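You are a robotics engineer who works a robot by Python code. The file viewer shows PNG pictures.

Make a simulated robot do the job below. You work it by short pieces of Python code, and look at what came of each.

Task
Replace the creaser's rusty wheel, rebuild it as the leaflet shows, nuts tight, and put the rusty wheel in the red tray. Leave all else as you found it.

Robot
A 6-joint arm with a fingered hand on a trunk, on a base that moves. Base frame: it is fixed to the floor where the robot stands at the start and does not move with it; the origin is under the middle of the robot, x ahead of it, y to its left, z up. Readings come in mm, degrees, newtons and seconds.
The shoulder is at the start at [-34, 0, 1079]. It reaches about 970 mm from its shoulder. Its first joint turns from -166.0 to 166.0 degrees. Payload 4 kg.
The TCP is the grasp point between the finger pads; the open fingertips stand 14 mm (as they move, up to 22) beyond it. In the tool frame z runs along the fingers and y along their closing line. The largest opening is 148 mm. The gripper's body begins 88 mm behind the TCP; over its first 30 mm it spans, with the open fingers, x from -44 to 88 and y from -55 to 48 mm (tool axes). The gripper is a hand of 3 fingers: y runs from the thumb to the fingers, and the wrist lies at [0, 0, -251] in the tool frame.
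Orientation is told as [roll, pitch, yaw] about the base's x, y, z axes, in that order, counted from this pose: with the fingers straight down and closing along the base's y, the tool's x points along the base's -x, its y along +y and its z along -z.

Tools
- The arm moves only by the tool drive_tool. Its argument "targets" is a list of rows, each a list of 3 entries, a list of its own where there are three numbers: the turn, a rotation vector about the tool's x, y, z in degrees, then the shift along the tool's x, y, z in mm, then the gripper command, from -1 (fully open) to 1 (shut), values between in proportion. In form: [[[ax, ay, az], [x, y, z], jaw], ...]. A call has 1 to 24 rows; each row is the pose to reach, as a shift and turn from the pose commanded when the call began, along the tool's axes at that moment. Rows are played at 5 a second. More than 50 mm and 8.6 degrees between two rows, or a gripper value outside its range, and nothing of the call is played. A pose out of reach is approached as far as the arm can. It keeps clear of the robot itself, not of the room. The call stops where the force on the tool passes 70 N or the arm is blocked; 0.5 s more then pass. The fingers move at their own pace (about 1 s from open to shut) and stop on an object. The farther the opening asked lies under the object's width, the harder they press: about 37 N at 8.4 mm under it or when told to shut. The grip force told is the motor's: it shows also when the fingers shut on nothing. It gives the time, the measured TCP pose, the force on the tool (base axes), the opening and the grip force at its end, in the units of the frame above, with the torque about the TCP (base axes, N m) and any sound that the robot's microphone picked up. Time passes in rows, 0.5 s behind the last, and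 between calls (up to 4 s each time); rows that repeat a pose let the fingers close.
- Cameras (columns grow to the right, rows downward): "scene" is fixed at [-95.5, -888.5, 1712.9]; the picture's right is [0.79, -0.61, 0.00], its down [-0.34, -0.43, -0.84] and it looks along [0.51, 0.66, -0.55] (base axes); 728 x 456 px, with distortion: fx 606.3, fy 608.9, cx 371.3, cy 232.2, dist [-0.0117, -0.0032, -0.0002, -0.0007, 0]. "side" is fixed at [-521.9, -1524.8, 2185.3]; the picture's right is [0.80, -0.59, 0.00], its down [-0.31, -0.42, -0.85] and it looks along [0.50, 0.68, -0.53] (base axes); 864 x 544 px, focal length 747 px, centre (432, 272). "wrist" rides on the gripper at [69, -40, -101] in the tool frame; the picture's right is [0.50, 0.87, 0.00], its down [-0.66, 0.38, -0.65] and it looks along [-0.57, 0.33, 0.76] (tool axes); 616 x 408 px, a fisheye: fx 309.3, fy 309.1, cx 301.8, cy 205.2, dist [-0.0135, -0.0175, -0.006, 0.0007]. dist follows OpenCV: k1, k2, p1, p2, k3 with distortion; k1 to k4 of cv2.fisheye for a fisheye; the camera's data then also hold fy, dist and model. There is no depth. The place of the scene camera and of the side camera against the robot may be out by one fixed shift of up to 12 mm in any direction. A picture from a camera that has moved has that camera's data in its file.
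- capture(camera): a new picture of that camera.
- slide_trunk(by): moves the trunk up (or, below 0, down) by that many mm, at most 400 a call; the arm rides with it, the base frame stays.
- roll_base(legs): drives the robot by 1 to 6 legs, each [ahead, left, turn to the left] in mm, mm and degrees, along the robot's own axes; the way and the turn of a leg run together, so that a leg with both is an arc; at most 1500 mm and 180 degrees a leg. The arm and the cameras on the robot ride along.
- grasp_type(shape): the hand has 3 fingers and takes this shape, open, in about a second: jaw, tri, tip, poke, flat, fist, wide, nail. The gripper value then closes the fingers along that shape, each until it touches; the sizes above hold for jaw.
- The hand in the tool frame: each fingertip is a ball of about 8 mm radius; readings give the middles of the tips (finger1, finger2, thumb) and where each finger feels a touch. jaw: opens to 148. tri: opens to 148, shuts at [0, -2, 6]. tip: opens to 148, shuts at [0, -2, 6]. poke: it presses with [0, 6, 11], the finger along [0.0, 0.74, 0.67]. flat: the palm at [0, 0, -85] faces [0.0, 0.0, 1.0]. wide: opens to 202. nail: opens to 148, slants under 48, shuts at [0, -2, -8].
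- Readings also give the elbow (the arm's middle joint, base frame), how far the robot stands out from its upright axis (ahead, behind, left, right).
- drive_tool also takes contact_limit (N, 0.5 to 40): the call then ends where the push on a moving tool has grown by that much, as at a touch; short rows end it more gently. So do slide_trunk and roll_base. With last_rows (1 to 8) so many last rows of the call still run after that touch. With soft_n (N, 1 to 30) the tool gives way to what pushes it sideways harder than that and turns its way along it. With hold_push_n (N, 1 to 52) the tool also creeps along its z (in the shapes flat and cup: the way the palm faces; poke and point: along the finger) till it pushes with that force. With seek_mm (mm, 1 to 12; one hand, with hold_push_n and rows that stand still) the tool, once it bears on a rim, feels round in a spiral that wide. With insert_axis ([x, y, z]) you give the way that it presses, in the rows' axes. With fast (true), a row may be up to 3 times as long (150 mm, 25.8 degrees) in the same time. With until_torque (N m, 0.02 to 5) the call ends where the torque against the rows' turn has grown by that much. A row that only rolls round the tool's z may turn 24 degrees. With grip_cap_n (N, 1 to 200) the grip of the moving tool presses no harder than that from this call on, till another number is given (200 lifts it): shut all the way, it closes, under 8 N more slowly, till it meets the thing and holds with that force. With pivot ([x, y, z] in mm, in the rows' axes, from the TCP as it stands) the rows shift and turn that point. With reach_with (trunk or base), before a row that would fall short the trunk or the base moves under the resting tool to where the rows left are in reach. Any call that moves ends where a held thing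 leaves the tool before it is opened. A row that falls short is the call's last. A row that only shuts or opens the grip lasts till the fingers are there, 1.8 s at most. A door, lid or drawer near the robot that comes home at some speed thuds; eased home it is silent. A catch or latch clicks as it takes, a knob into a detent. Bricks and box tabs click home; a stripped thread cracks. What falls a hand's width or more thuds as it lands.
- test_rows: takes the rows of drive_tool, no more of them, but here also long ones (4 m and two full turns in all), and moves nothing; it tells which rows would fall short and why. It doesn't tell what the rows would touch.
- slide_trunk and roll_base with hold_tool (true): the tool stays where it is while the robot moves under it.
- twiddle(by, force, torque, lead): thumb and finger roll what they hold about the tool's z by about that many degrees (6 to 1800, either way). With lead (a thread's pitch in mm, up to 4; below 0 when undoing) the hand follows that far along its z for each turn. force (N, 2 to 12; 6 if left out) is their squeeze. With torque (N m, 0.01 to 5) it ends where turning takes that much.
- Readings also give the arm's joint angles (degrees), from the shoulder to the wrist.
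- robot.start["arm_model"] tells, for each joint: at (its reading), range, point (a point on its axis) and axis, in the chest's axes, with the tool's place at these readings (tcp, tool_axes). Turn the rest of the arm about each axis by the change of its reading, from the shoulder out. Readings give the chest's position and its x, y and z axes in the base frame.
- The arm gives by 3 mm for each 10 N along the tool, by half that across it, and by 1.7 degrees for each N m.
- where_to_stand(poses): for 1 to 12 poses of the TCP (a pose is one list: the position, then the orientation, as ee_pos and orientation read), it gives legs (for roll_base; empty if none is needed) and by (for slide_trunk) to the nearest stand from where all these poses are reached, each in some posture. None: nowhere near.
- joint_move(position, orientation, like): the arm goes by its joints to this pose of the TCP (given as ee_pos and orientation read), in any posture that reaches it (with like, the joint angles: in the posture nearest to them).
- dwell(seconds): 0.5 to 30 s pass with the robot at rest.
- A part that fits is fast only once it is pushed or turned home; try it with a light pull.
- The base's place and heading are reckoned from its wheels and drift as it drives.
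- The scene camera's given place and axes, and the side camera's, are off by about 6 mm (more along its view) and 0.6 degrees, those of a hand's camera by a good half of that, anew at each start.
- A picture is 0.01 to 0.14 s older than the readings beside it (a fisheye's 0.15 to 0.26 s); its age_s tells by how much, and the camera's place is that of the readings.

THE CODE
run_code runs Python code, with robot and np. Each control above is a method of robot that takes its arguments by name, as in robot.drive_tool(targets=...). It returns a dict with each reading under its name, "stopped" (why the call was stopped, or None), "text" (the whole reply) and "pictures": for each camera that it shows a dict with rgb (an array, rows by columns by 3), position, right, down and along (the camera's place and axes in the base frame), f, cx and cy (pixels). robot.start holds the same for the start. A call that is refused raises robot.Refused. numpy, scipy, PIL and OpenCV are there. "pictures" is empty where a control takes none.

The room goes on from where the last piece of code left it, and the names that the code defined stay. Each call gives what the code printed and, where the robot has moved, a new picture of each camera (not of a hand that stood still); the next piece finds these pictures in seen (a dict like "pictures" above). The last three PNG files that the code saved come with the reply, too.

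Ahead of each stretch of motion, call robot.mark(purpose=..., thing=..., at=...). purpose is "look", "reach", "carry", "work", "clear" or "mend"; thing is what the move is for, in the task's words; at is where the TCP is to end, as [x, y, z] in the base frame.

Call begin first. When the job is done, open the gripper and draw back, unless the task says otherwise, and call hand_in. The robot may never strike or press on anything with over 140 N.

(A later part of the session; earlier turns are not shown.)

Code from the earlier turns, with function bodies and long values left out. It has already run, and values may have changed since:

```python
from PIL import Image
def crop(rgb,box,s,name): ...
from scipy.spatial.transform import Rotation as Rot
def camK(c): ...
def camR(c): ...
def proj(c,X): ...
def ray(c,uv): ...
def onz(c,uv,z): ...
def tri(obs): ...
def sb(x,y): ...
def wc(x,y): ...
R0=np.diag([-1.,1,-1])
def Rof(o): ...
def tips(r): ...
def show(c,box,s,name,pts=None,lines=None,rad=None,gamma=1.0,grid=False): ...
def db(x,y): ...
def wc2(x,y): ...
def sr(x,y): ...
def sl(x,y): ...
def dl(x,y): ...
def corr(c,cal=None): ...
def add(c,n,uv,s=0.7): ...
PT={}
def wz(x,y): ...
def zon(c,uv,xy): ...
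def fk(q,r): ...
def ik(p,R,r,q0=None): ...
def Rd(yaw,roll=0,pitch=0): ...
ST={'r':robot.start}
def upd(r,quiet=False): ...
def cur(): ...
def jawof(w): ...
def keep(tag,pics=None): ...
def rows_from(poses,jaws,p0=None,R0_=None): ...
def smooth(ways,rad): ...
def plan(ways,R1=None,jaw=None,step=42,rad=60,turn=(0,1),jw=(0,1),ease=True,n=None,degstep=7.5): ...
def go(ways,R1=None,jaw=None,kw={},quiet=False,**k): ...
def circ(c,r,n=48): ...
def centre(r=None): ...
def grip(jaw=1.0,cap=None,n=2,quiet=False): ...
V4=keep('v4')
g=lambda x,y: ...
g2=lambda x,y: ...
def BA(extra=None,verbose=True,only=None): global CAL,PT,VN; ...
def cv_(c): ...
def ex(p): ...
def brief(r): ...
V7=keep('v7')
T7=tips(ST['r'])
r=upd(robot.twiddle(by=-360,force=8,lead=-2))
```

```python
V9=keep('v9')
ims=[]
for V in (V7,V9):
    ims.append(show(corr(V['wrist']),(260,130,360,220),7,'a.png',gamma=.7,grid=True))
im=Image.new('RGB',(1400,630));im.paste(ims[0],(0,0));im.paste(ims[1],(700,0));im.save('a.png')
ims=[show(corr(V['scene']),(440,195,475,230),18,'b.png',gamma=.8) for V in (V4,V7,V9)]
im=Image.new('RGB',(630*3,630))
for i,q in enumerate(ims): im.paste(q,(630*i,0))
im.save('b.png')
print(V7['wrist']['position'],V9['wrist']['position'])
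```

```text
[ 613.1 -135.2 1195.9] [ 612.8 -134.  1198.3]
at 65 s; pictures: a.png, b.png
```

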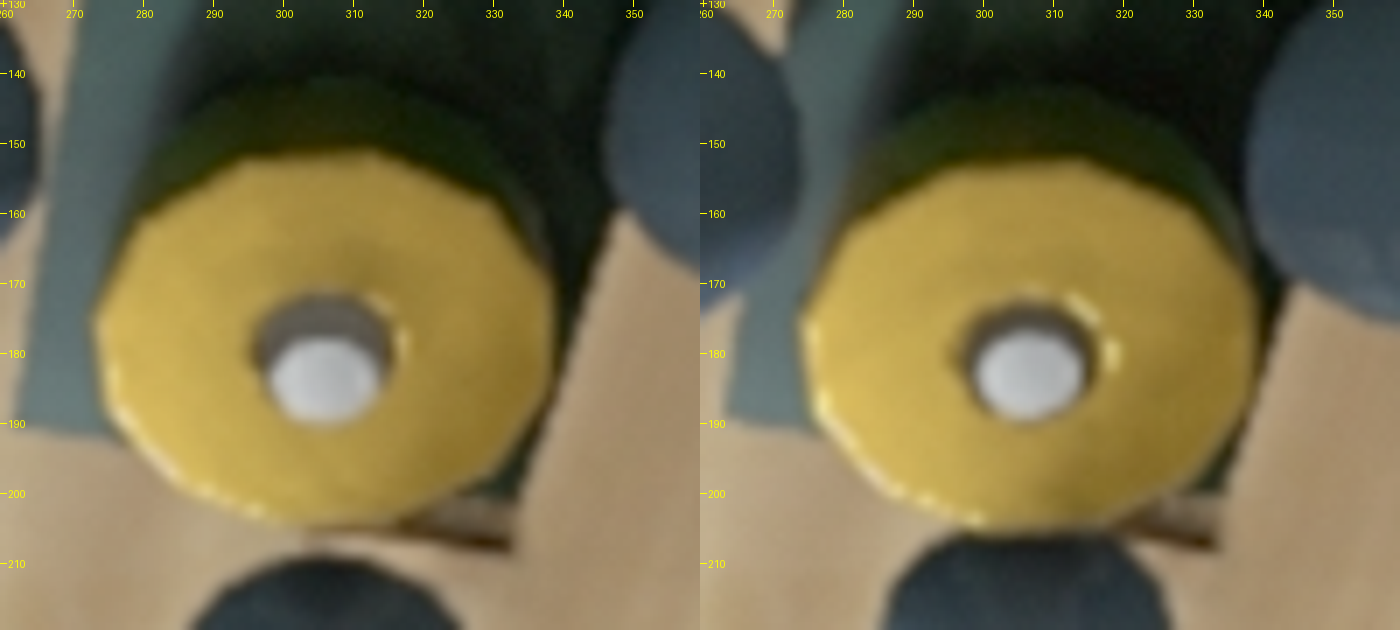

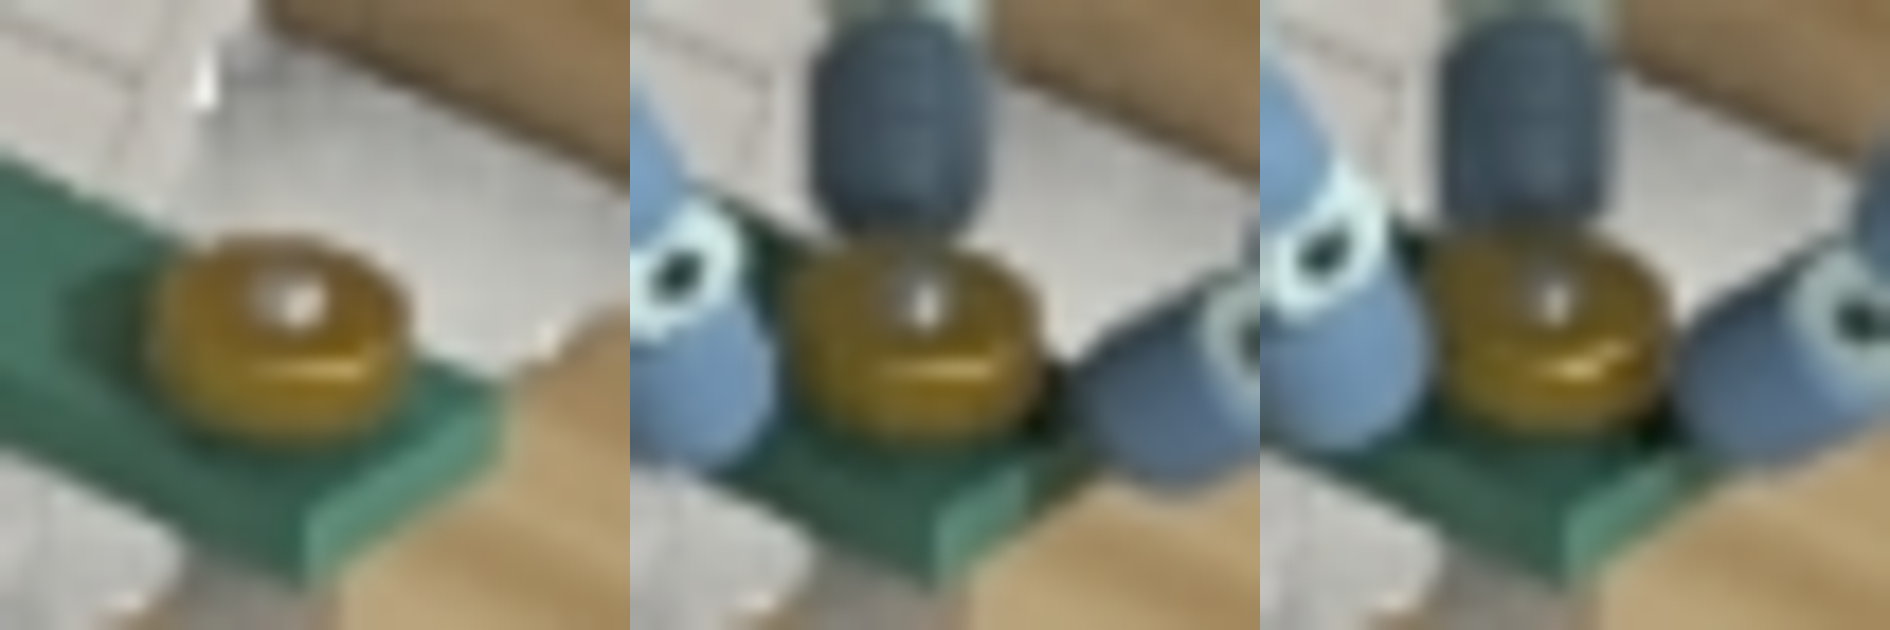

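```python
CMD={'p':np.array([640.7,-208.5,1097.6]),'R':Rd(-100)}
def meas(): return np.array(ST['r']['ee_pos']),Rof(ST['r']['orientation'])
def cur(): return CMD['p'].copy(),CMD['R'].copy()
def blend(a=.3):
    p,R=meas();CMD['p']=CMD['p']+a*(p-CMD['p'])
    CMD['R']=Rot.from_rotvec(a*.6*Rot.from_matrix(R@CMD['R'].T).as_rotvec()).as_matrix()@CMD['R']
def play(poses,js,kw={},quiet=False,free=True,rows=None):
    p0,Ra=cur()
    r=robot.drive_tool(targets=rows or rows_from(poses,js),**kw);ST['jaw']=float(js[-1]);upd(r,quiet)
    p,R=meas()
    if r['stopped'] is None and not any(k in kw for k in('hold_push_n','soft_n')):
        CMD['p'],CMD['R']=np.array(poses[-1][0],float),poses[-1][1]
        if np.linalg.norm(p-CMD['p'])>5: print('!! off by',p-CMD['p'])
        if free: blend()
    elif r['stopped'] is not None and not any(k in kw for k in('hold_push_n','soft_n','last_rows')):
        PP=[(p0,Ra)]+list(poses);best=None
        for a,b in zip(PP[:-1],PP[1:]):
            for t in np.linspace(0,1,21):
                q=a[0]+t*(np.array(b[0])-a[0]);Q=Rot.from_rotvec(t*Rot.from_matrix(b[1]@a[1].T).as_rotvec()).as_matrix()@a[1]
                e=np.linalg.norm(q-p)+Rot.from_matrix(Q@R.T).magnitude()*30
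                if best is None or e<best[0]: best=(e,q,Q)
        CMD['p'],CMD['R']=best[1],best[2]
    else: CMD['p'],CMD['R']=p,R
    return r
def go(ways,R1=None,jaw=None,kw={},quiet=False,free=True,hold=0,**k):
    poses,js=plan(ways,R1,jaw,**k);poses=poses+[poses[-1]]*hold;js=list(js)+[js[-1]]*hold
    return play(poses,js,kw,quiet,free)
def yawnow():
    M=CMD['R']@R0;return np.degrees(np.arctan2(M[1,0],M[0,0]))
def spin(deg,dz,jaw,pre=(),post=0,kw={},quiet=False,stepdeg=23.5,dzpost=0):
    # deg>0: counter-clockwise from above (undo); pre: jaw values of rows at rest
    p0,Ra=cur();n=int(np.ceil(abs(deg)/stepdeg));rows=[[[0,0,0],[0,0,0],j] for j in pre];poses=[(p0,Ra)]*len(pre)
    seq=[(deg*i/n,dz*i/n) for i in range(1,n+1)]+[(deg,dz+dzpost)]*post
    for a,z in seq:
        rows.append([[0,0,-a],[0,0,-z],jaw]);poses.append((p0-z*Ra[:,2],Ra@Rot.from_rotvec([0,0,-a],degrees=True).as_matrix()))
    return play(poses,[jaw]*len(rows),kw,quiet,free=False,rows=rows)
r=go([(640.3,-210.4,1097.3)],Rd(-100),jawof(33),n=1,free=False)
r=spin(150,0.8,1.0,pre=(1.0,),post=3,dzpost=1.0,kw={'grip_cap_n':10});print(centre(),r['joint angles'])
```

```text
t 65.3 pos [639.3, -210.3, 1097.4] ori [-0.2, -0.1, -100.0] F [-0.2, 0.1, -0.6] T [0.01, 0.01, -0.01] w 32.7 gf 0.1 stop None {}
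   tips [[19.8, 11.6, 5.5], [-20.9, 12.3, 5.5], [-0.4, -24.4, 6.4]] touch None
t 68.3 pos [639.4, -208.2, 1096.7] ori [0.2, -0.1, 50.1] F [1.63, 2.74, 0.38] T [0.02, -0.04, -0.04] w 23.2 gf 10.0 stop None {}
   tips [[16.8, 10.5, 4.5], [-16.1, 9.8, 6.2], [-0.4, -17.6, 5.7]] touch [[12.8, 6.9, 5.3], [-12.0, 6.3, 5.7], [-1.3, -13.1, 4.7]]
(array([ 638.2, -207.9, 1091.2]), np.float64(18.761611836439076)) [19.1, 5.6, 0.0, 95.4, 3.5, 70.2, -159.8]
at 68 s; pictures: scene, wrist, side
```

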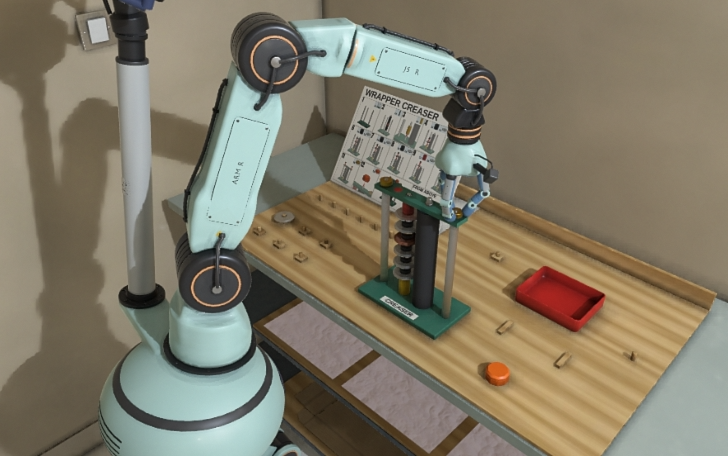

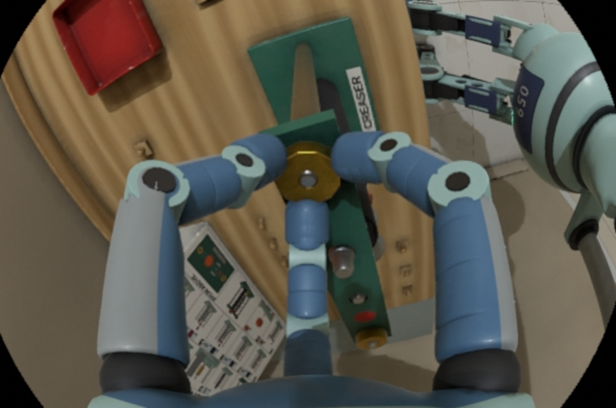

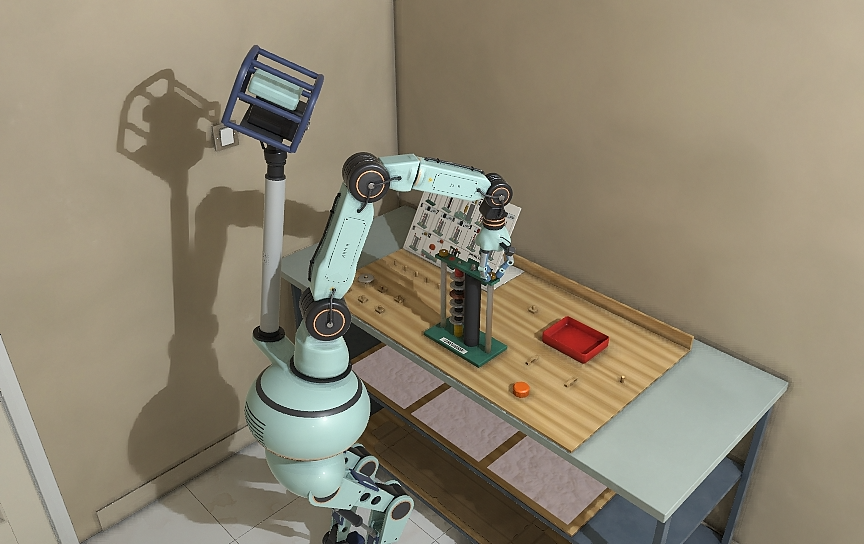

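```python
V10=keep('v10')
JO=jawof(36)
def stroke(pitch=2.0,deg=300,quiet=True,cap=10):
    spin(-deg,0,JO,pre=(JO,),quiet=True)
    r=spin(deg,pitch*deg/360,1.0,pre=(1.0,),post=2,kw={'grip_cap_n':cap},quiet=quiet)
    return r
for i in range(2):
    r=stroke(quiet=False);print(centre(),CMD['p'],r['joint angles'])
```

```text
t 76.0 pos [638.9, -209.2, 1101.1] ori [0.3, 0.2, 50.3] F [0.58, 3.69, 0.06] T [0.06, -0.02, -0.01] w 22.7 gf 9.9 stop None {}
   tips [[16.4, 10.0, 6.2], [-16.4, 9.1, 5.9], [-0.2, -18.7, 5.6]] touch [[10.4, 6.9, 5.9], [-10.6, 8.2, 6.1], [0.8, -13.7, 5.8]]
(array([ 638.6, -209.3, 1095.2]), np.float64(18.892860095021366)) [ 640.3 -210.4 1100.8] [19.0, 5.7, 0.0, 94.9, 3.2, 70.8, -159.7]
t 83.7 pos [638.8, -210.1, 1107.5] ori [0.2, 0.0, 50.3] F [1.45, 2.65, 5.17] T [0.04, -0.11, -0.02] w 22.1 gf 9.4 stop None {}
   tips [[13.1, 8.0, 4.0], [-15.2, 5.3, 5.0], [0.2, -13.3, 2.5]] touch [[10.0, 9.5, 11.9], [-11.1, 8.1, 11.7], [0.1, -13.0, 11.3]]
!! off by [-1.5  0.3  5.1]
(array([ 637.8, -208.5, 1103.7]), np.float64(15.050865245816277)) [ 640.3 -210.4 1102.4] [19.2, 5.4, 0.0, 94.4, 3.4, 71.4, -160.1]
at 84 s; pictures: scene, wrist, side
```

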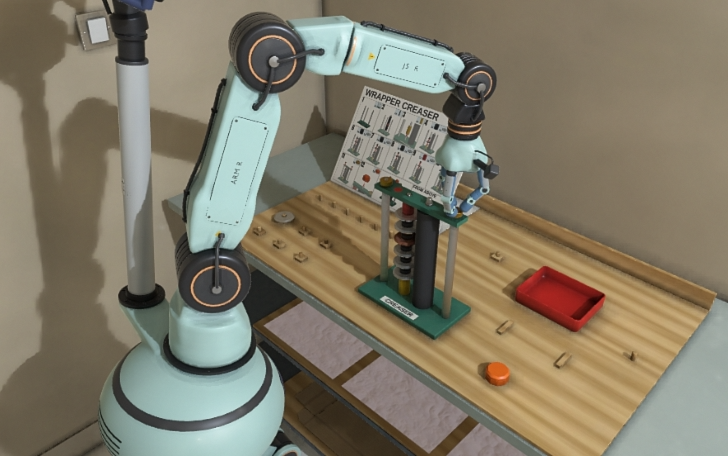

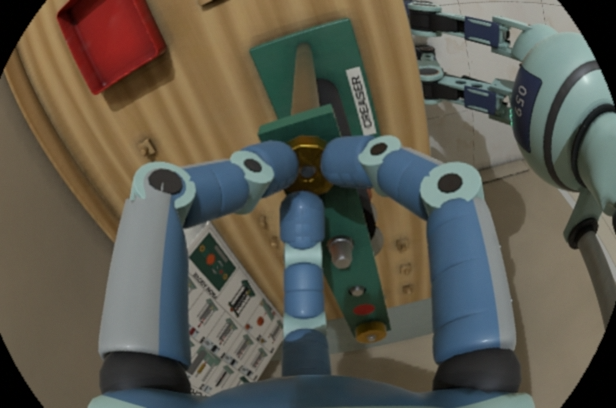

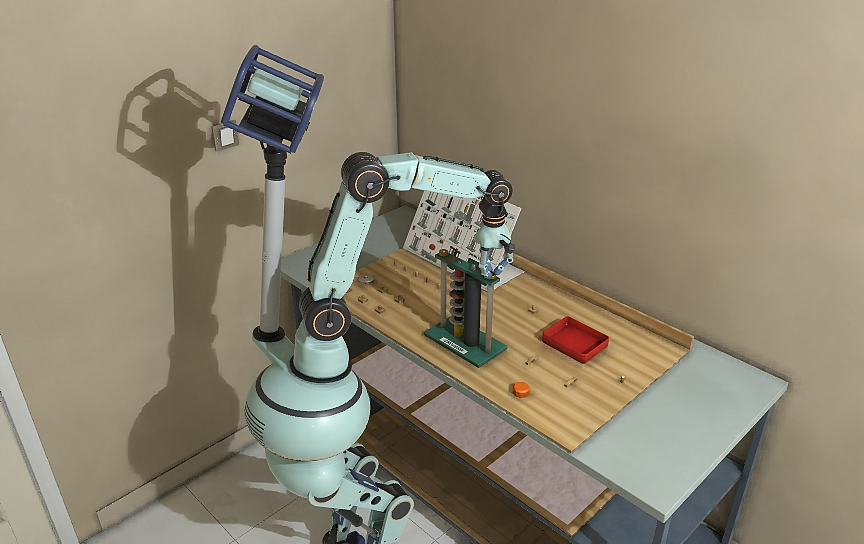

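```python
V11=keep('v11')
robot.mark(purpose='mend',thing="right nut",at=[640,-209,1098])
r=spin(-300,-4.5,JO,pre=(JO,))
V12=keep('v12',r['pictures'])
show(corr(V12['wrist']),(250,120,370,230),7,'a.png',gamma=.7,grid=True)
show(corr(V11['wrist']),(250,120,370,230),7,'b.png',gamma=.7,grid=True)
```

```text
t 88.0 pos [638.9, -210.7, 1099.5] ori [0.1, -0.2, 109.8] F [0.2, 1.0, 0.2] T [0.03, -0.01, 0.03] w 37.9 gf 0.1 stop None {}
   tips [[22.9, 13.2, 5.9], [-22.4, 12.6, 6.0], [0.0, -26.6, 6.0]] touch None
at 88 s; pictures: scene, wrist, side, a.png, b.png
```

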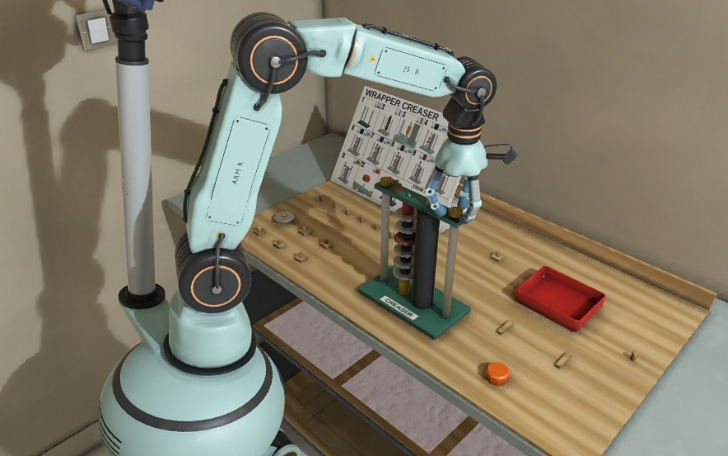

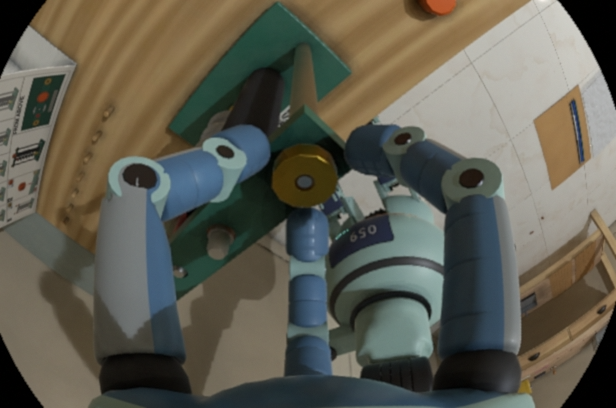

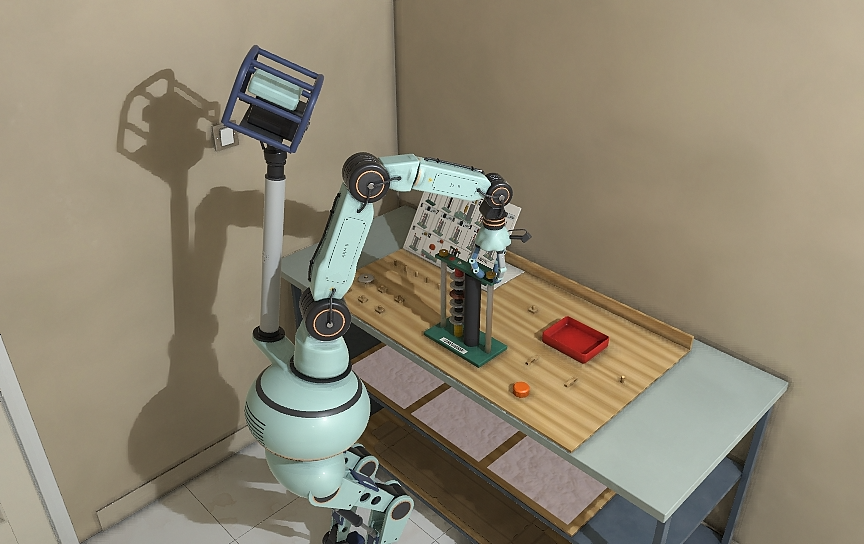

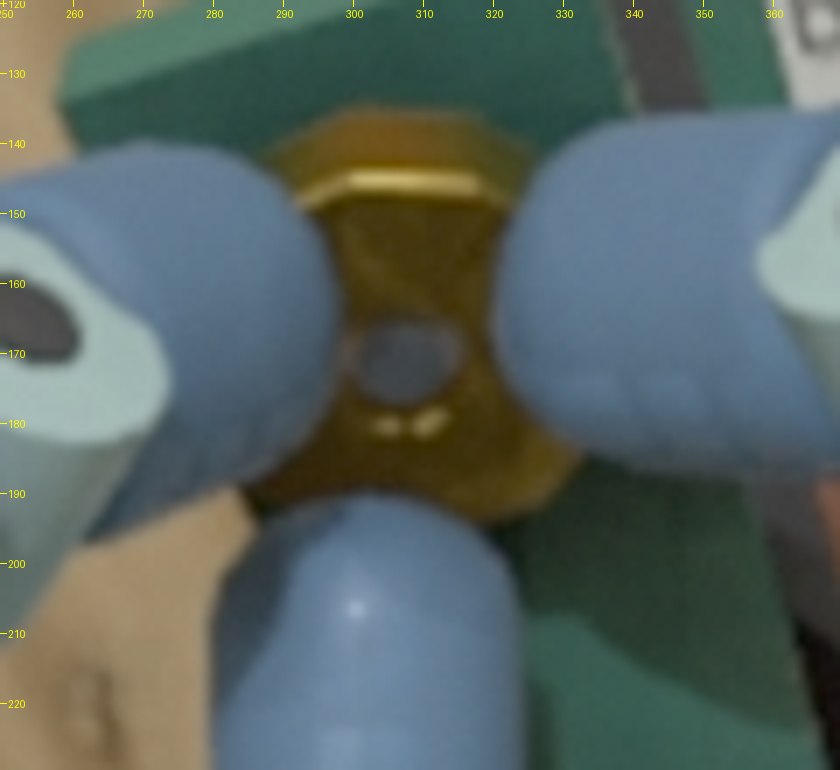

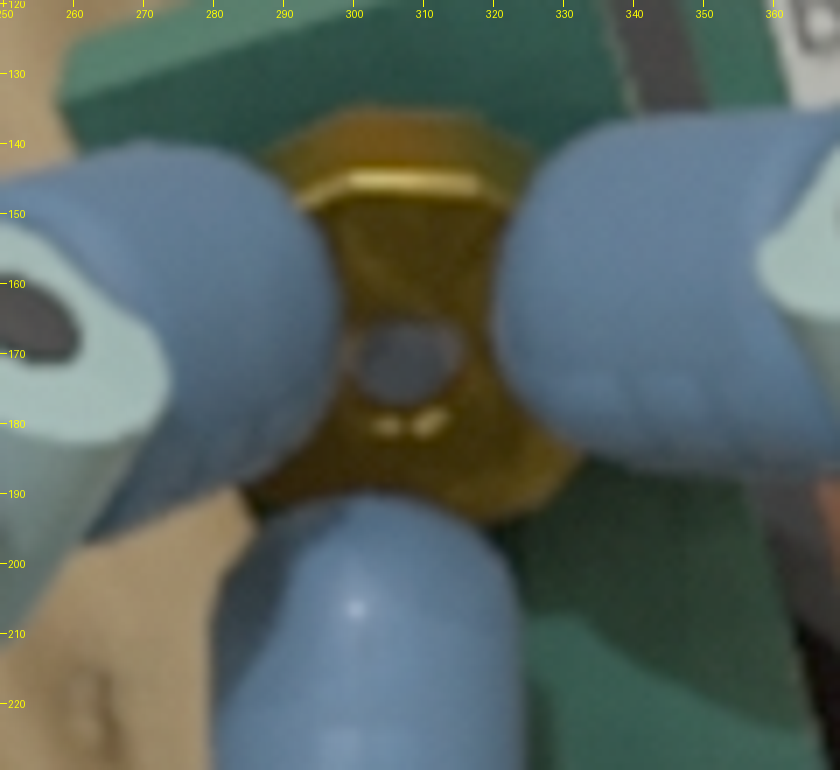

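```python
V12=keep('v12')
show(corr(V12['wrist']),(250,120,370,230),7,'a.png',gamma=.6,grid=True)
ims=[show(corr(V['scene']),(440,195,475,230),18,'b.png',gamma=.8) for V in (V4,V9,V12)]
im=Image.new('RGB',(630*3,630))
for i,q in enumerate(ims): im.paste(q,(630*i,0))
im.save('b.png');print(CMD['p'],ST['r']['joint angles'])
```

```text
[ 640.3 -210.4 1097.9] [19.2, 5.6, 0.0, 95.3, 3.4, 70.3, 140.5]
at 88 s; pictures: a.png, b.png
```

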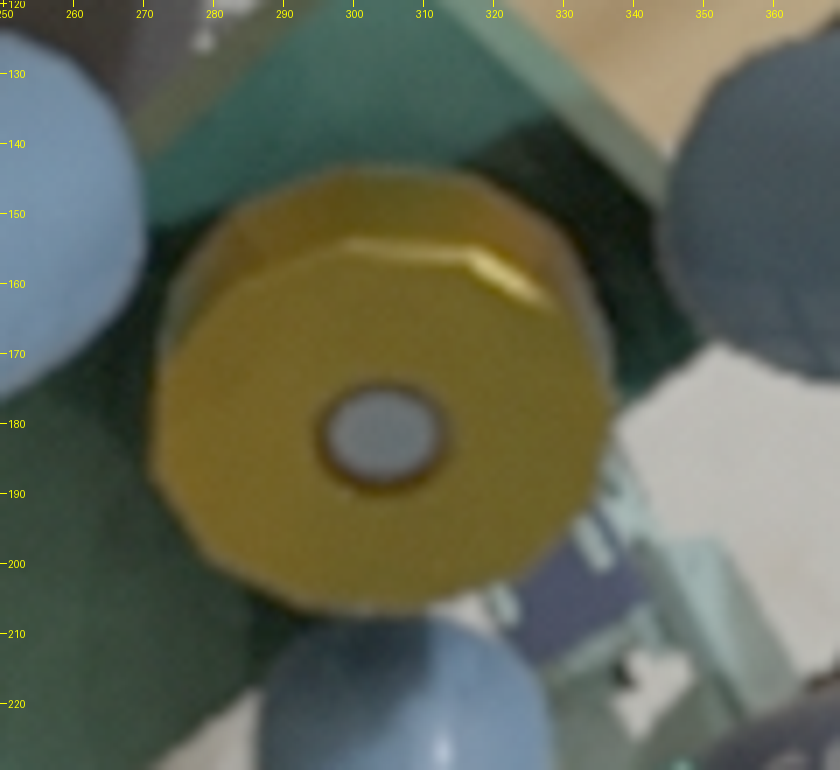

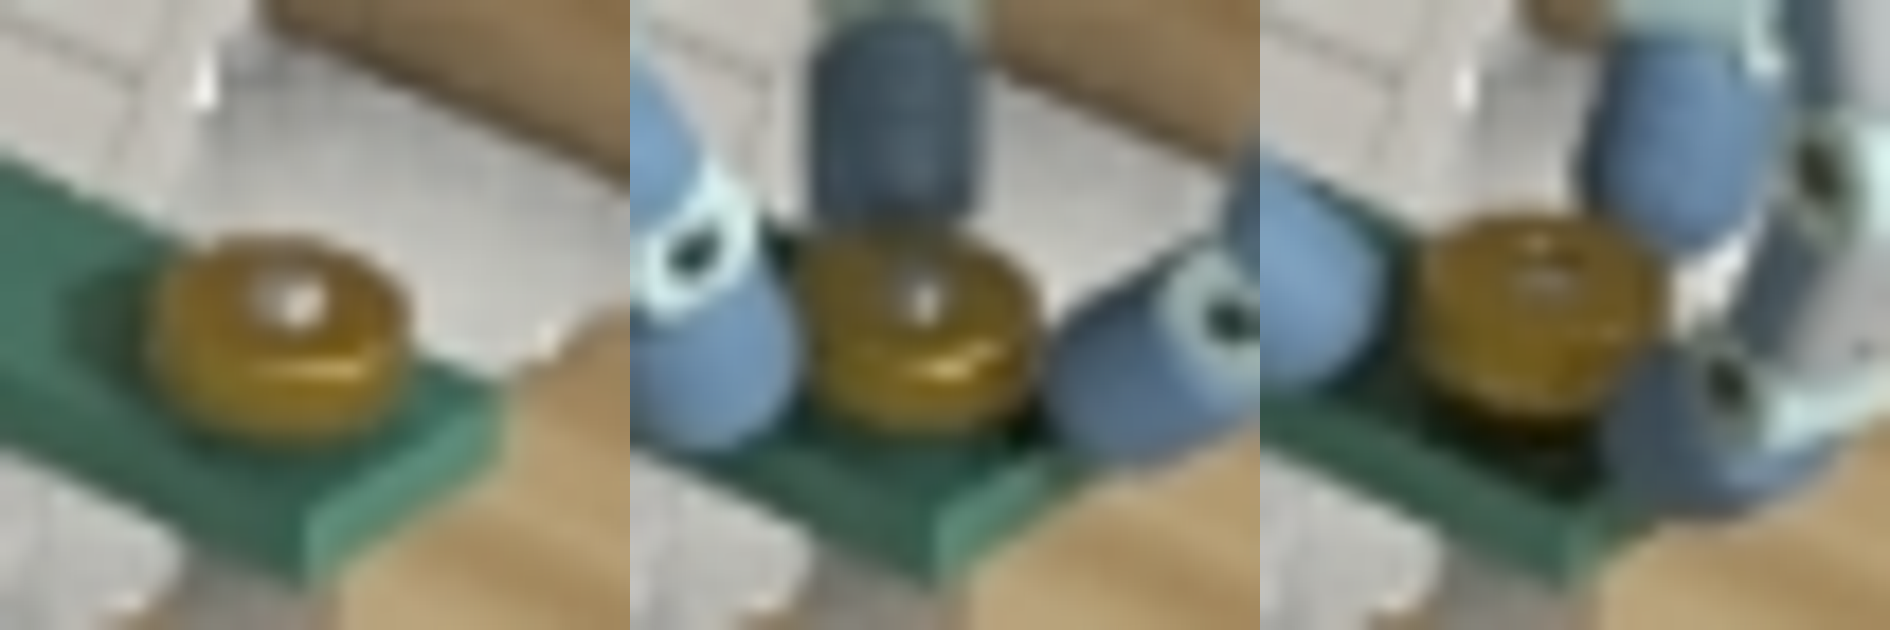

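```python
robot.mark(purpose='work',thing="right nut",at=[640,-209,1104])
def undo(dz=1.04,deg=300,cap=10,shift=(0,0,0),quiet=False):
    if any(shift): go([cur()[0]+np.array(shift)],n=1,quiet=True,free=False)
    r=spin(deg,dz,1.0,pre=(1.0,),post=2,kw={'grip_cap_n':cap},quiet=quiet)
    tz=np.mean([t[2] for t in r['touch'] if t is not None]) if r.get('touch') else None
    print('   centre',centre(),'touch z',tz,'cmd',CMD['p']);return r,tz
def rewind(deg=300,dz=0): return spin(-deg,dz,JO,pre=(JO,),quiet=True)
r,tz=undo(shift=(.3,.9,-.6))
for dz in (-1.0,-.6):
    if tz is None or tz>8.5 or r['stopped']: break
    rewind(dz=dz);r,tz=undo()
```

```text
t 93.0 pos [639.0, -209.4, 1099.7] ori [0.2, 0.1, 50.0] F [0.82, 1.43, 0.35] T [0.0, -0.03, -0.05] w 23.1 gf 9.5 stop None {}
   tips [[16.0, 8.8, 5.3], [-17.5, 10.0, 5.3], [-0.9, -19.0, 5.8]] touch [[12.1, 4.6, 4.8], [-12.5, 5.1, 5.2], [-0.6, -13.7, 6.4]]
   centre (array([ 639.6, -208.5, 1094.2]), np.float64(19.14739743391036)) touch z 5.466666666666666 cmd [ 640.6 -209.5 1098.4]
t 101.0 pos [639.8, -210.4, 1098.5] ori [0.2, 0.2, 50.3] F [-0.23, -1.49, 0.41] T [-0.01, -0.01, -0.02] w 23.6 gf 9.9 stop None {}
   tips [[16.0, 9.4, 4.8], [-16.7, 9.7, 4.8], [0.4, -18.1, 6.0]] touch [[10.6, 8.0, 4.1], [-11.8, 6.4, 4.8], [-1.3, -12.6, 5.5]]
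   centre (array([ 639.6, -209.7, 1093.3]), np.float64(18.664205269239623)) touch z 4.8 cmd [ 640.6 -209.5 1098.4]
t 108.7 pos [640.2, -209.7, 1099.4] ori [0.3, 0.3, 49.9] F [0.52, 0.43, -0.16] T [0.0, 0.0, 0.04] w 23.5 gf 10.0 stop None {}
   tips [[16.1, 10.2, 6.4], [-16.4, 10.2, 4.9], [0.3, -17.9, 5.0]] touch [[10.4, 6.9, 6.2], [-10.8, 9.5, 5.3], [0.3, -13.0, 5.5]]
   centre (array([ 639.6, -209. , 1094. ]), np.float64(18.753525955835656)) touch z 5.666666666666667 cmd [ 640.6 -209.5 1098.9]
at 109 s; pictures: scene, wrist, side
```

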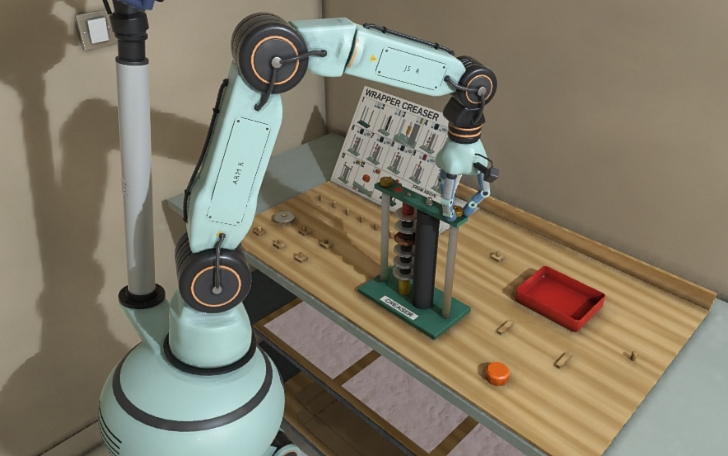

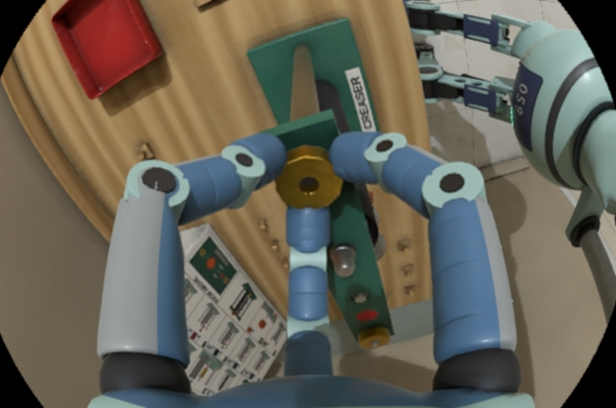

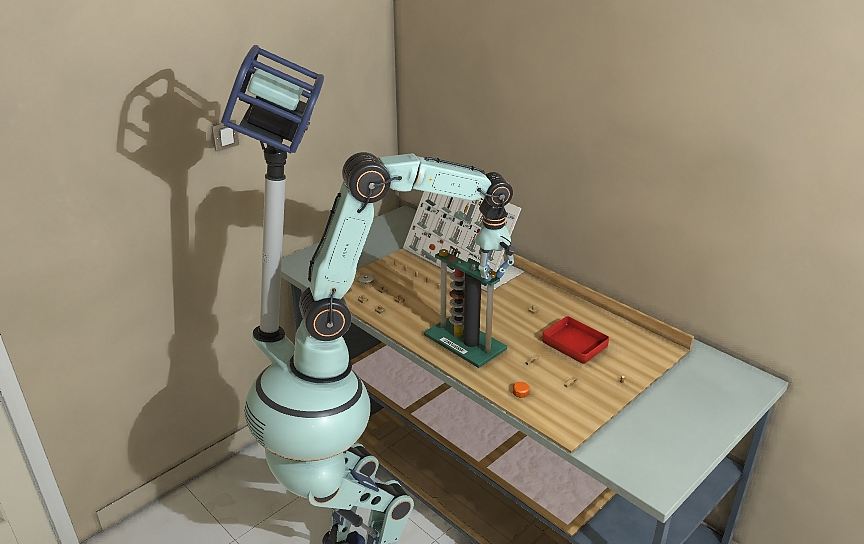

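```python
V13=keep('v13')
show(corr(V13['wrist']),(250,120,370,230),7,'a.png',gamma=.6,grid=True)
p=cur()[0]
r=go([p+[0,0,3]],step=1.1,ease=False,hold=2,free=False)
```

```text
t 109.8 pos [640.2, -208.7, 1101.1] ori [0.3, 0.3, 49.8] F [0.75, 0.45, -0.84] T [0.0, 0.0, 0.01] w 23.5 gf 9.7 stop None {}
   tips [[16.1, 10.2, 6.4], [-16.4, 10.2, 4.9], [0.3, -17.9, 5.0]] touch [[11.4, 7.4, 6.3], [-10.7, 9.0, 4.6], [0.9, -12.8, 5.3]]
at 110 s; pictures: scene, wrist, side, a.png
```

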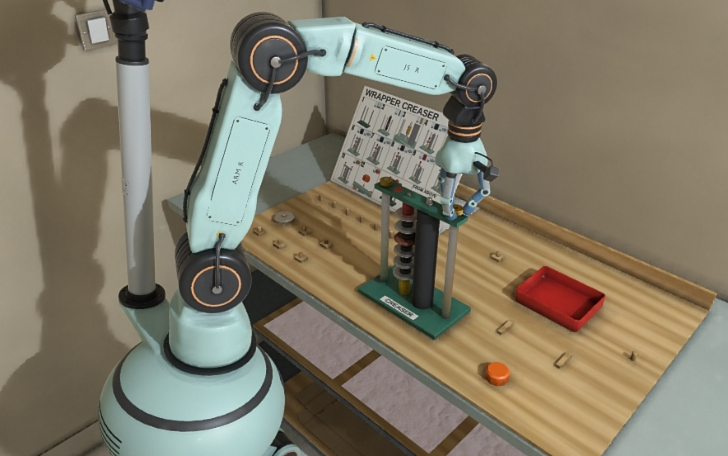

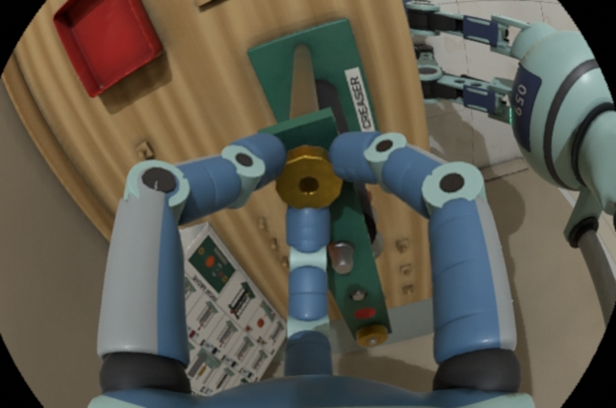

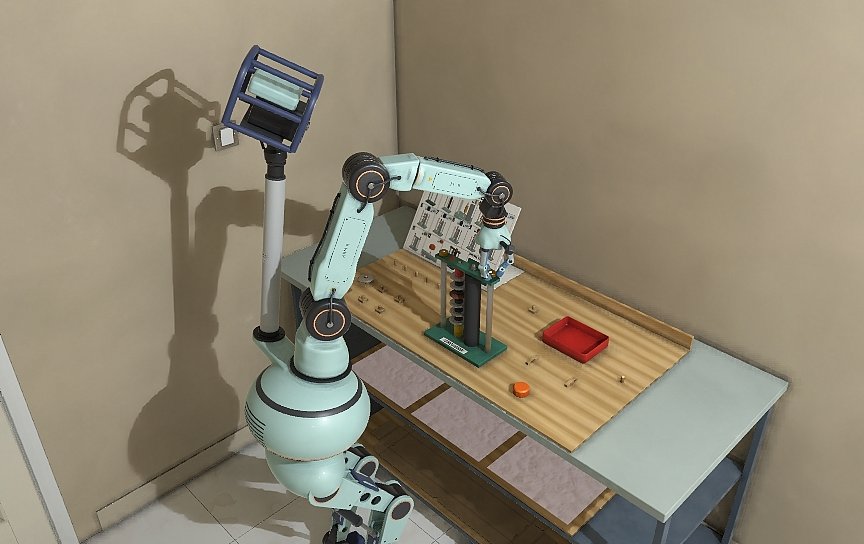

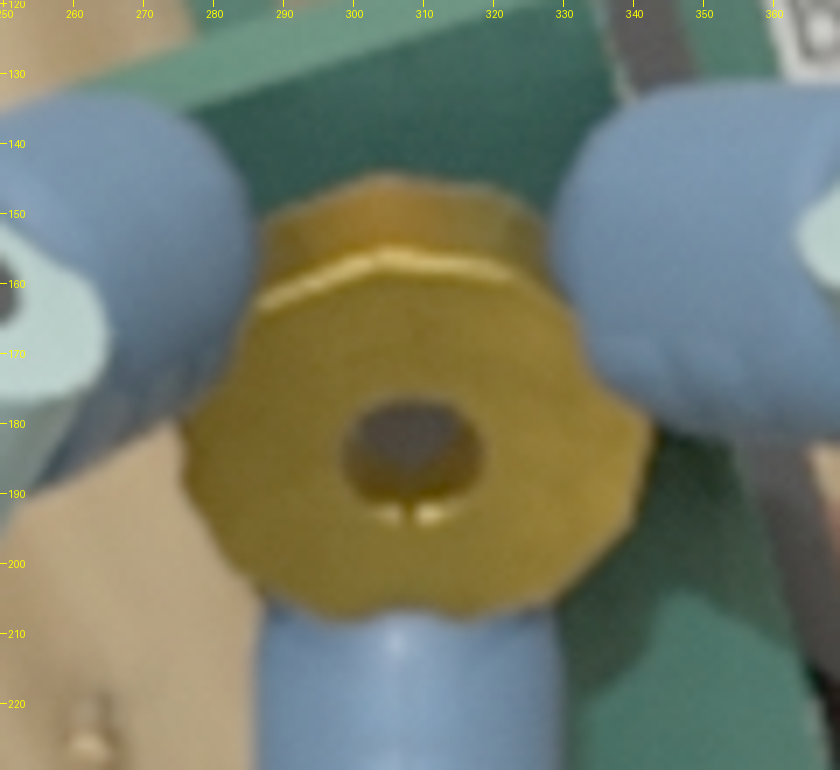

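```python
V14=keep('v14')
p=cur()[0]
r=go([p+[0,0,8]],step=2.1,ease=False,hold=2,free=False,kw={'contact_limit':4})
show(corr(V14['wrist']),(250,120,370,230),7,'a.png',gamma=.6,grid=True)
```

```text
t 111.2 pos [638.1, -209.0, 1111.3] ori [0.3, 0.3, 49.7] F [-0.19, 0.1, -0.86] T [-0.02, 0.01, 0.01] w 23.5 gf 10.2 stop None {}
   tips [[16.1, 10.2, 6.4], [-16.4, 10.2, 4.9], [0.3, -17.9, 5.0]] touch [[11.3, 6.8, 6.1], [-11.1, 9.1, 4.8], [1.1, -13.1, 4.5]]
at 111 s; pictures: scene, wrist, side, a.png
```

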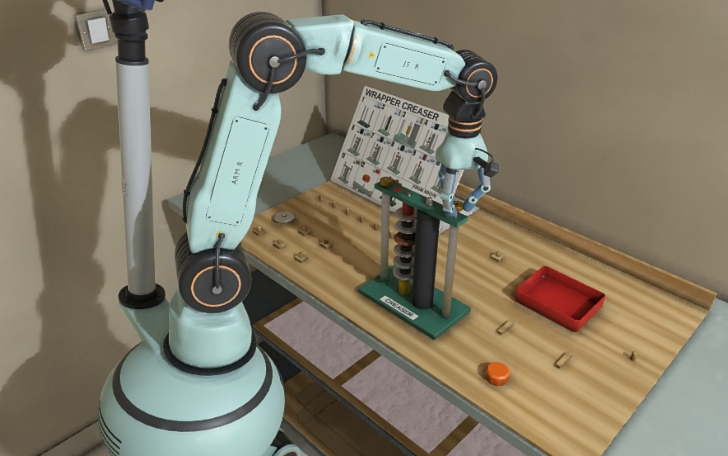

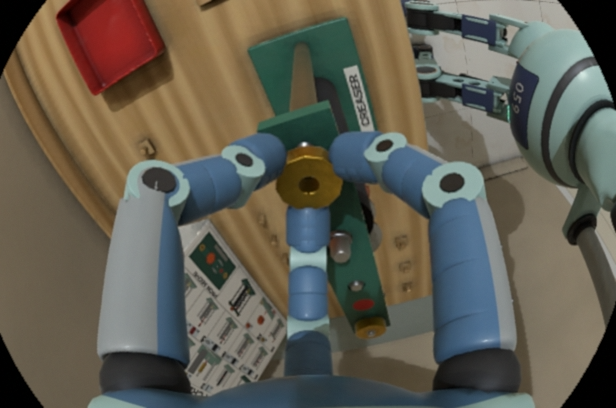

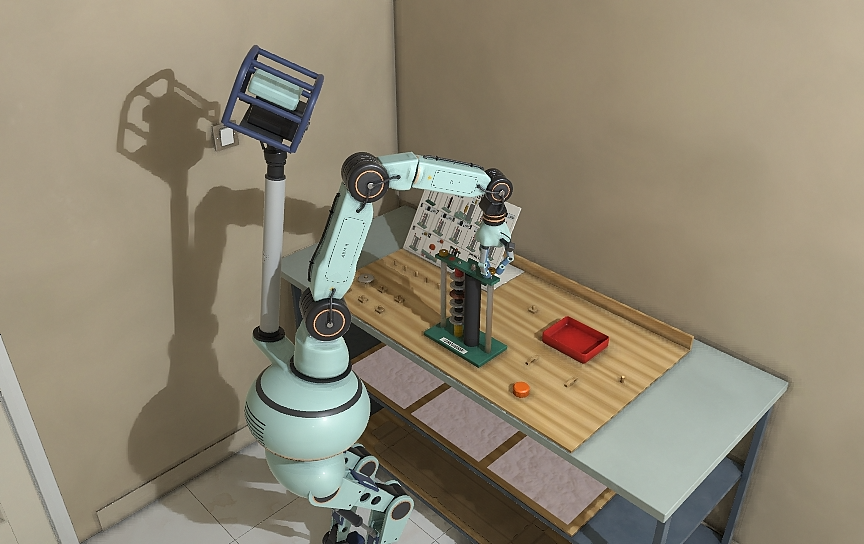

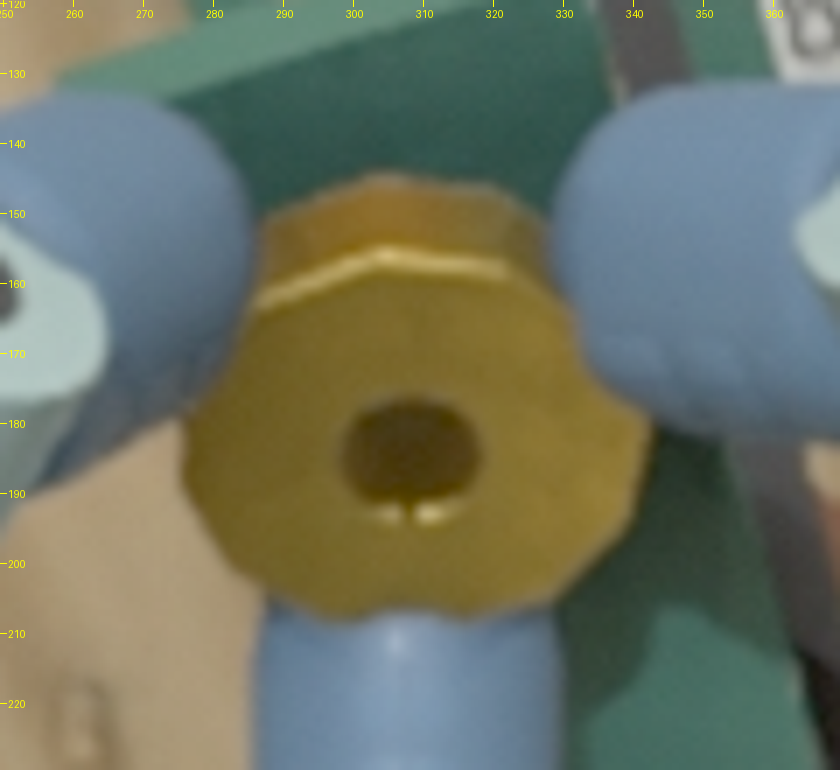

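```python
V15=keep('v15');POSTR=np.array([640.6,-209.5])
robot.mark(purpose='carry',thing="right nut",at=[615,-475,823])
p=cur()[0]
r=go([p+[0,0,35],(615,-475,1140),(615,-475,834)],Rd(-30),rad=110,turn=(.05,.8))
r=go([(615,-475,816)],Rd(-30),kw={'contact_limit':3},step=2.5,ease=False)
```

```text
t 114.9 pos [613.1, -475.3, 832.7] ori [0.1, 0.1, -29.8] F [-0.4, -0.4, -0.6] T [0.0, 0.0, 0.01] w 23.5 gf 10.3 stop None {}
   tips [[16.3, 8.9, 5.7], [-16.4, 10.2, 4.9], [0.3, -17.9, 5.0]] touch [[11.4, 7.5, 5.4], [-11.3, 8.7, 4.8], [1.2, -12.6, 5.1]]
t 116.8 pos [612.9, -473.6, 824.5] ori [0.1, 0.1, -29.8] F [-1.9, 0.1, 0.5] T [0.04, 0.0, -0.02] w 23.5 gf 10.1 stop stopped in row 7: the force on the tool changed by as much as was asked; the commanded pose now lies on the row's line, as far along as the tool got {}
   tips [[16.2, 10.2, 5.8], [-16.4, 10.2, 4.9], [0.3, -17.9, 5.0]] touch [[11.9, 6.9, 7.2], [-10.4, 9.0, 4.9], [1.0, -12.9, 4.4]]
at 117 s; pictures: scene, wrist, side
```

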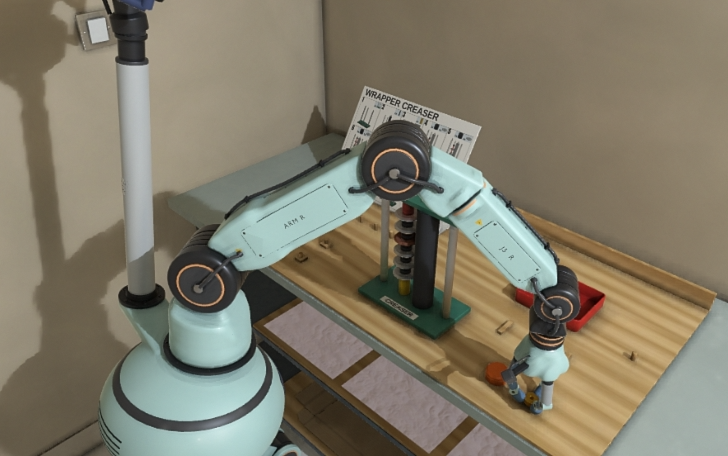

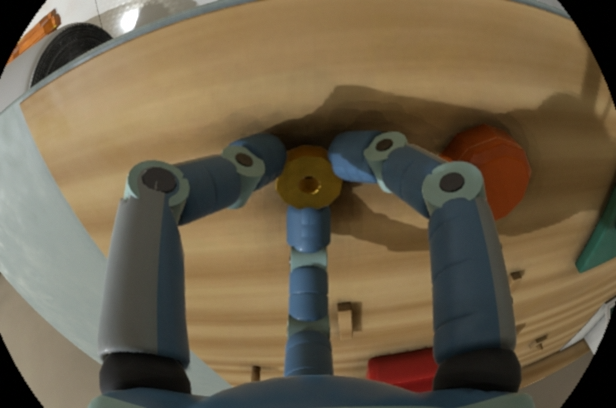

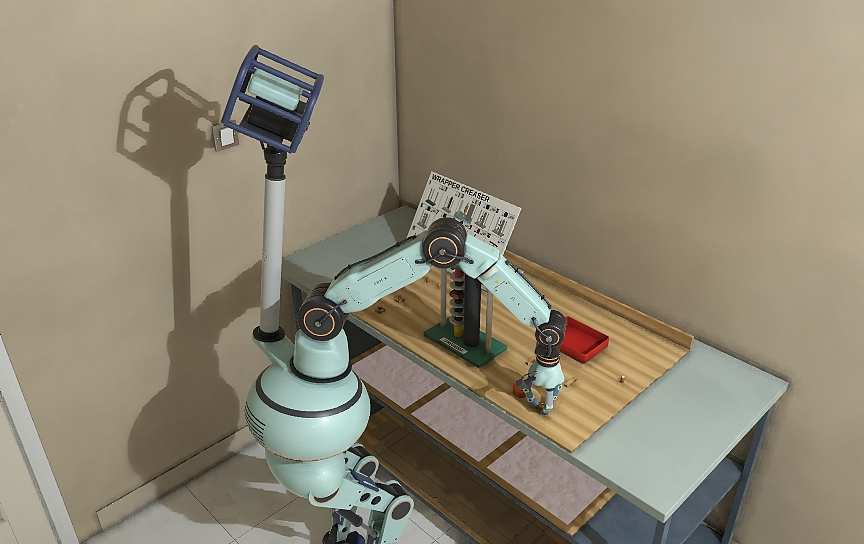

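```python
V16=keep('v16');NUTR1=(cur(),centre()[0])
def release(w,up=(8,30),dz0=0,pre=1):
    p,R=cur();j=jawof(w)
    return play([(p+[0,0,dz0],R)]*pre+[(p+[0,0,u],R) for u in up],[j]*(pre+len(up)))
robot.mark(purpose='clear',thing="right nut",at=[615,-475,855])
r=release(40,dz0=0.3)
robot.mark(purpose='reach',thing="left nut",at=[613,-28,1096])
r=go([(615,-470,1160),(612.9,-28.1,1160),(612.9,-28.1,1116)],Rd(-180),jawof(38),rad=90,turn=(.02,.97),step=46,degstep=8.2)
print(r['joint angles'])
```

```text
t 118.6 pos [611.0, -475.8, 854.5] ori [0.1, 0.1, -29.8] F [0.2, 0.5, -0.1] T [0.01, 0.0, -0.02] w 41.0 gf 0.2 stop None {}
   tips [[24.4, 14.0, 5.9], [-23.9, 14.1, 5.4], [-0.3, -28.1, 5.7]] touch None
t 123.4 pos [614.8, -27.6, 1115.0] ori [-0.1, -0.3, 179.8] F [1.1, 0.6, -0.1] T [0.0, 0.01, -0.01] w 37.9 gf 0.0 stop None {}
   tips [[22.9, 14.2, 6.3], [-23.6, 13.7, 5.5], [-0.6, -26.8, 5.6]] touch None
[-6.9, -1.5, 0.0, 101.4, -1.0, 70.9, 97.7]
at 123 s; pictures: scene, wrist, side
```

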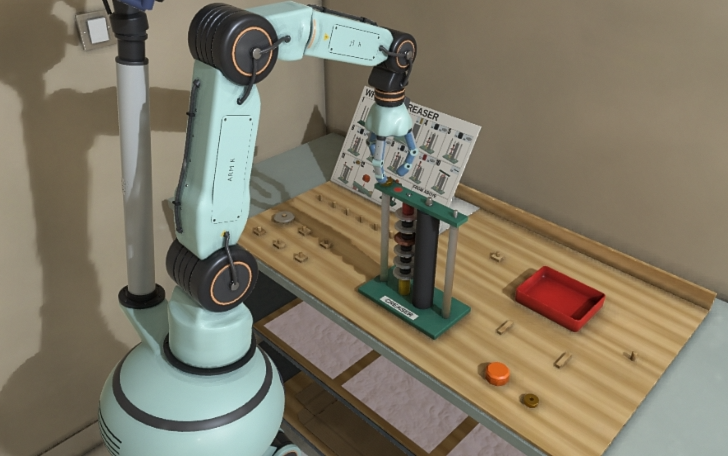

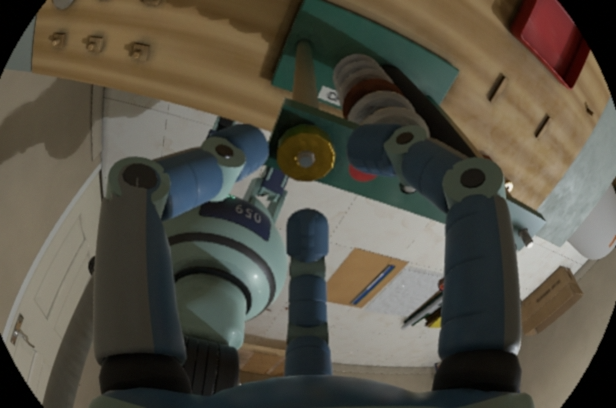

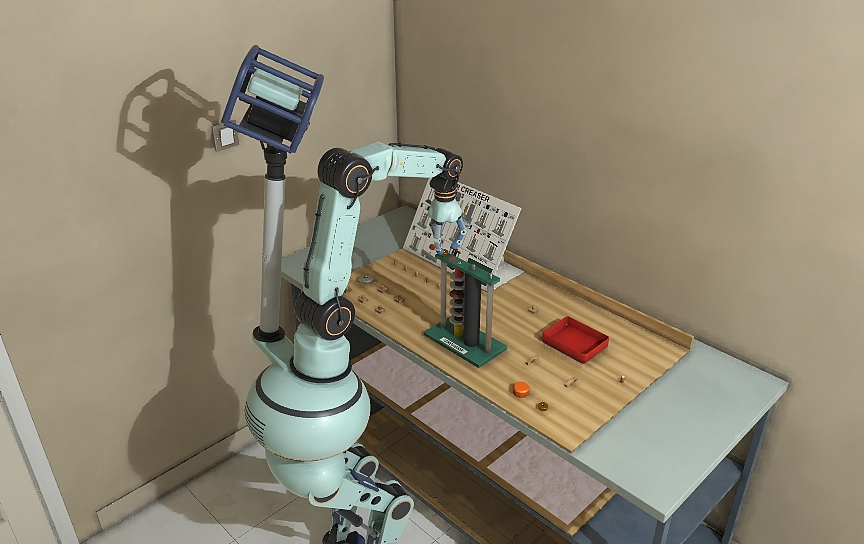

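```python
V17=keep('v17');w17=V17['wrist']
show(corr(w17),(240,0,560,260),4,'a.png',gamma=.7,grid=True,pts=[PT[n] for n in PT])
show(corr(w17),(260,100,360,200),8,'b.png',gamma=.6,grid=True,pts=[PT[n] for n in PT])
show(corr(V13['wrist']),(230,0,430,360),3,'c.png',gamma=.7,grid=True,pts=[PT[n] for n in PT])
```

```text
at 123 s; pictures: a.png, b.png, c.png
```

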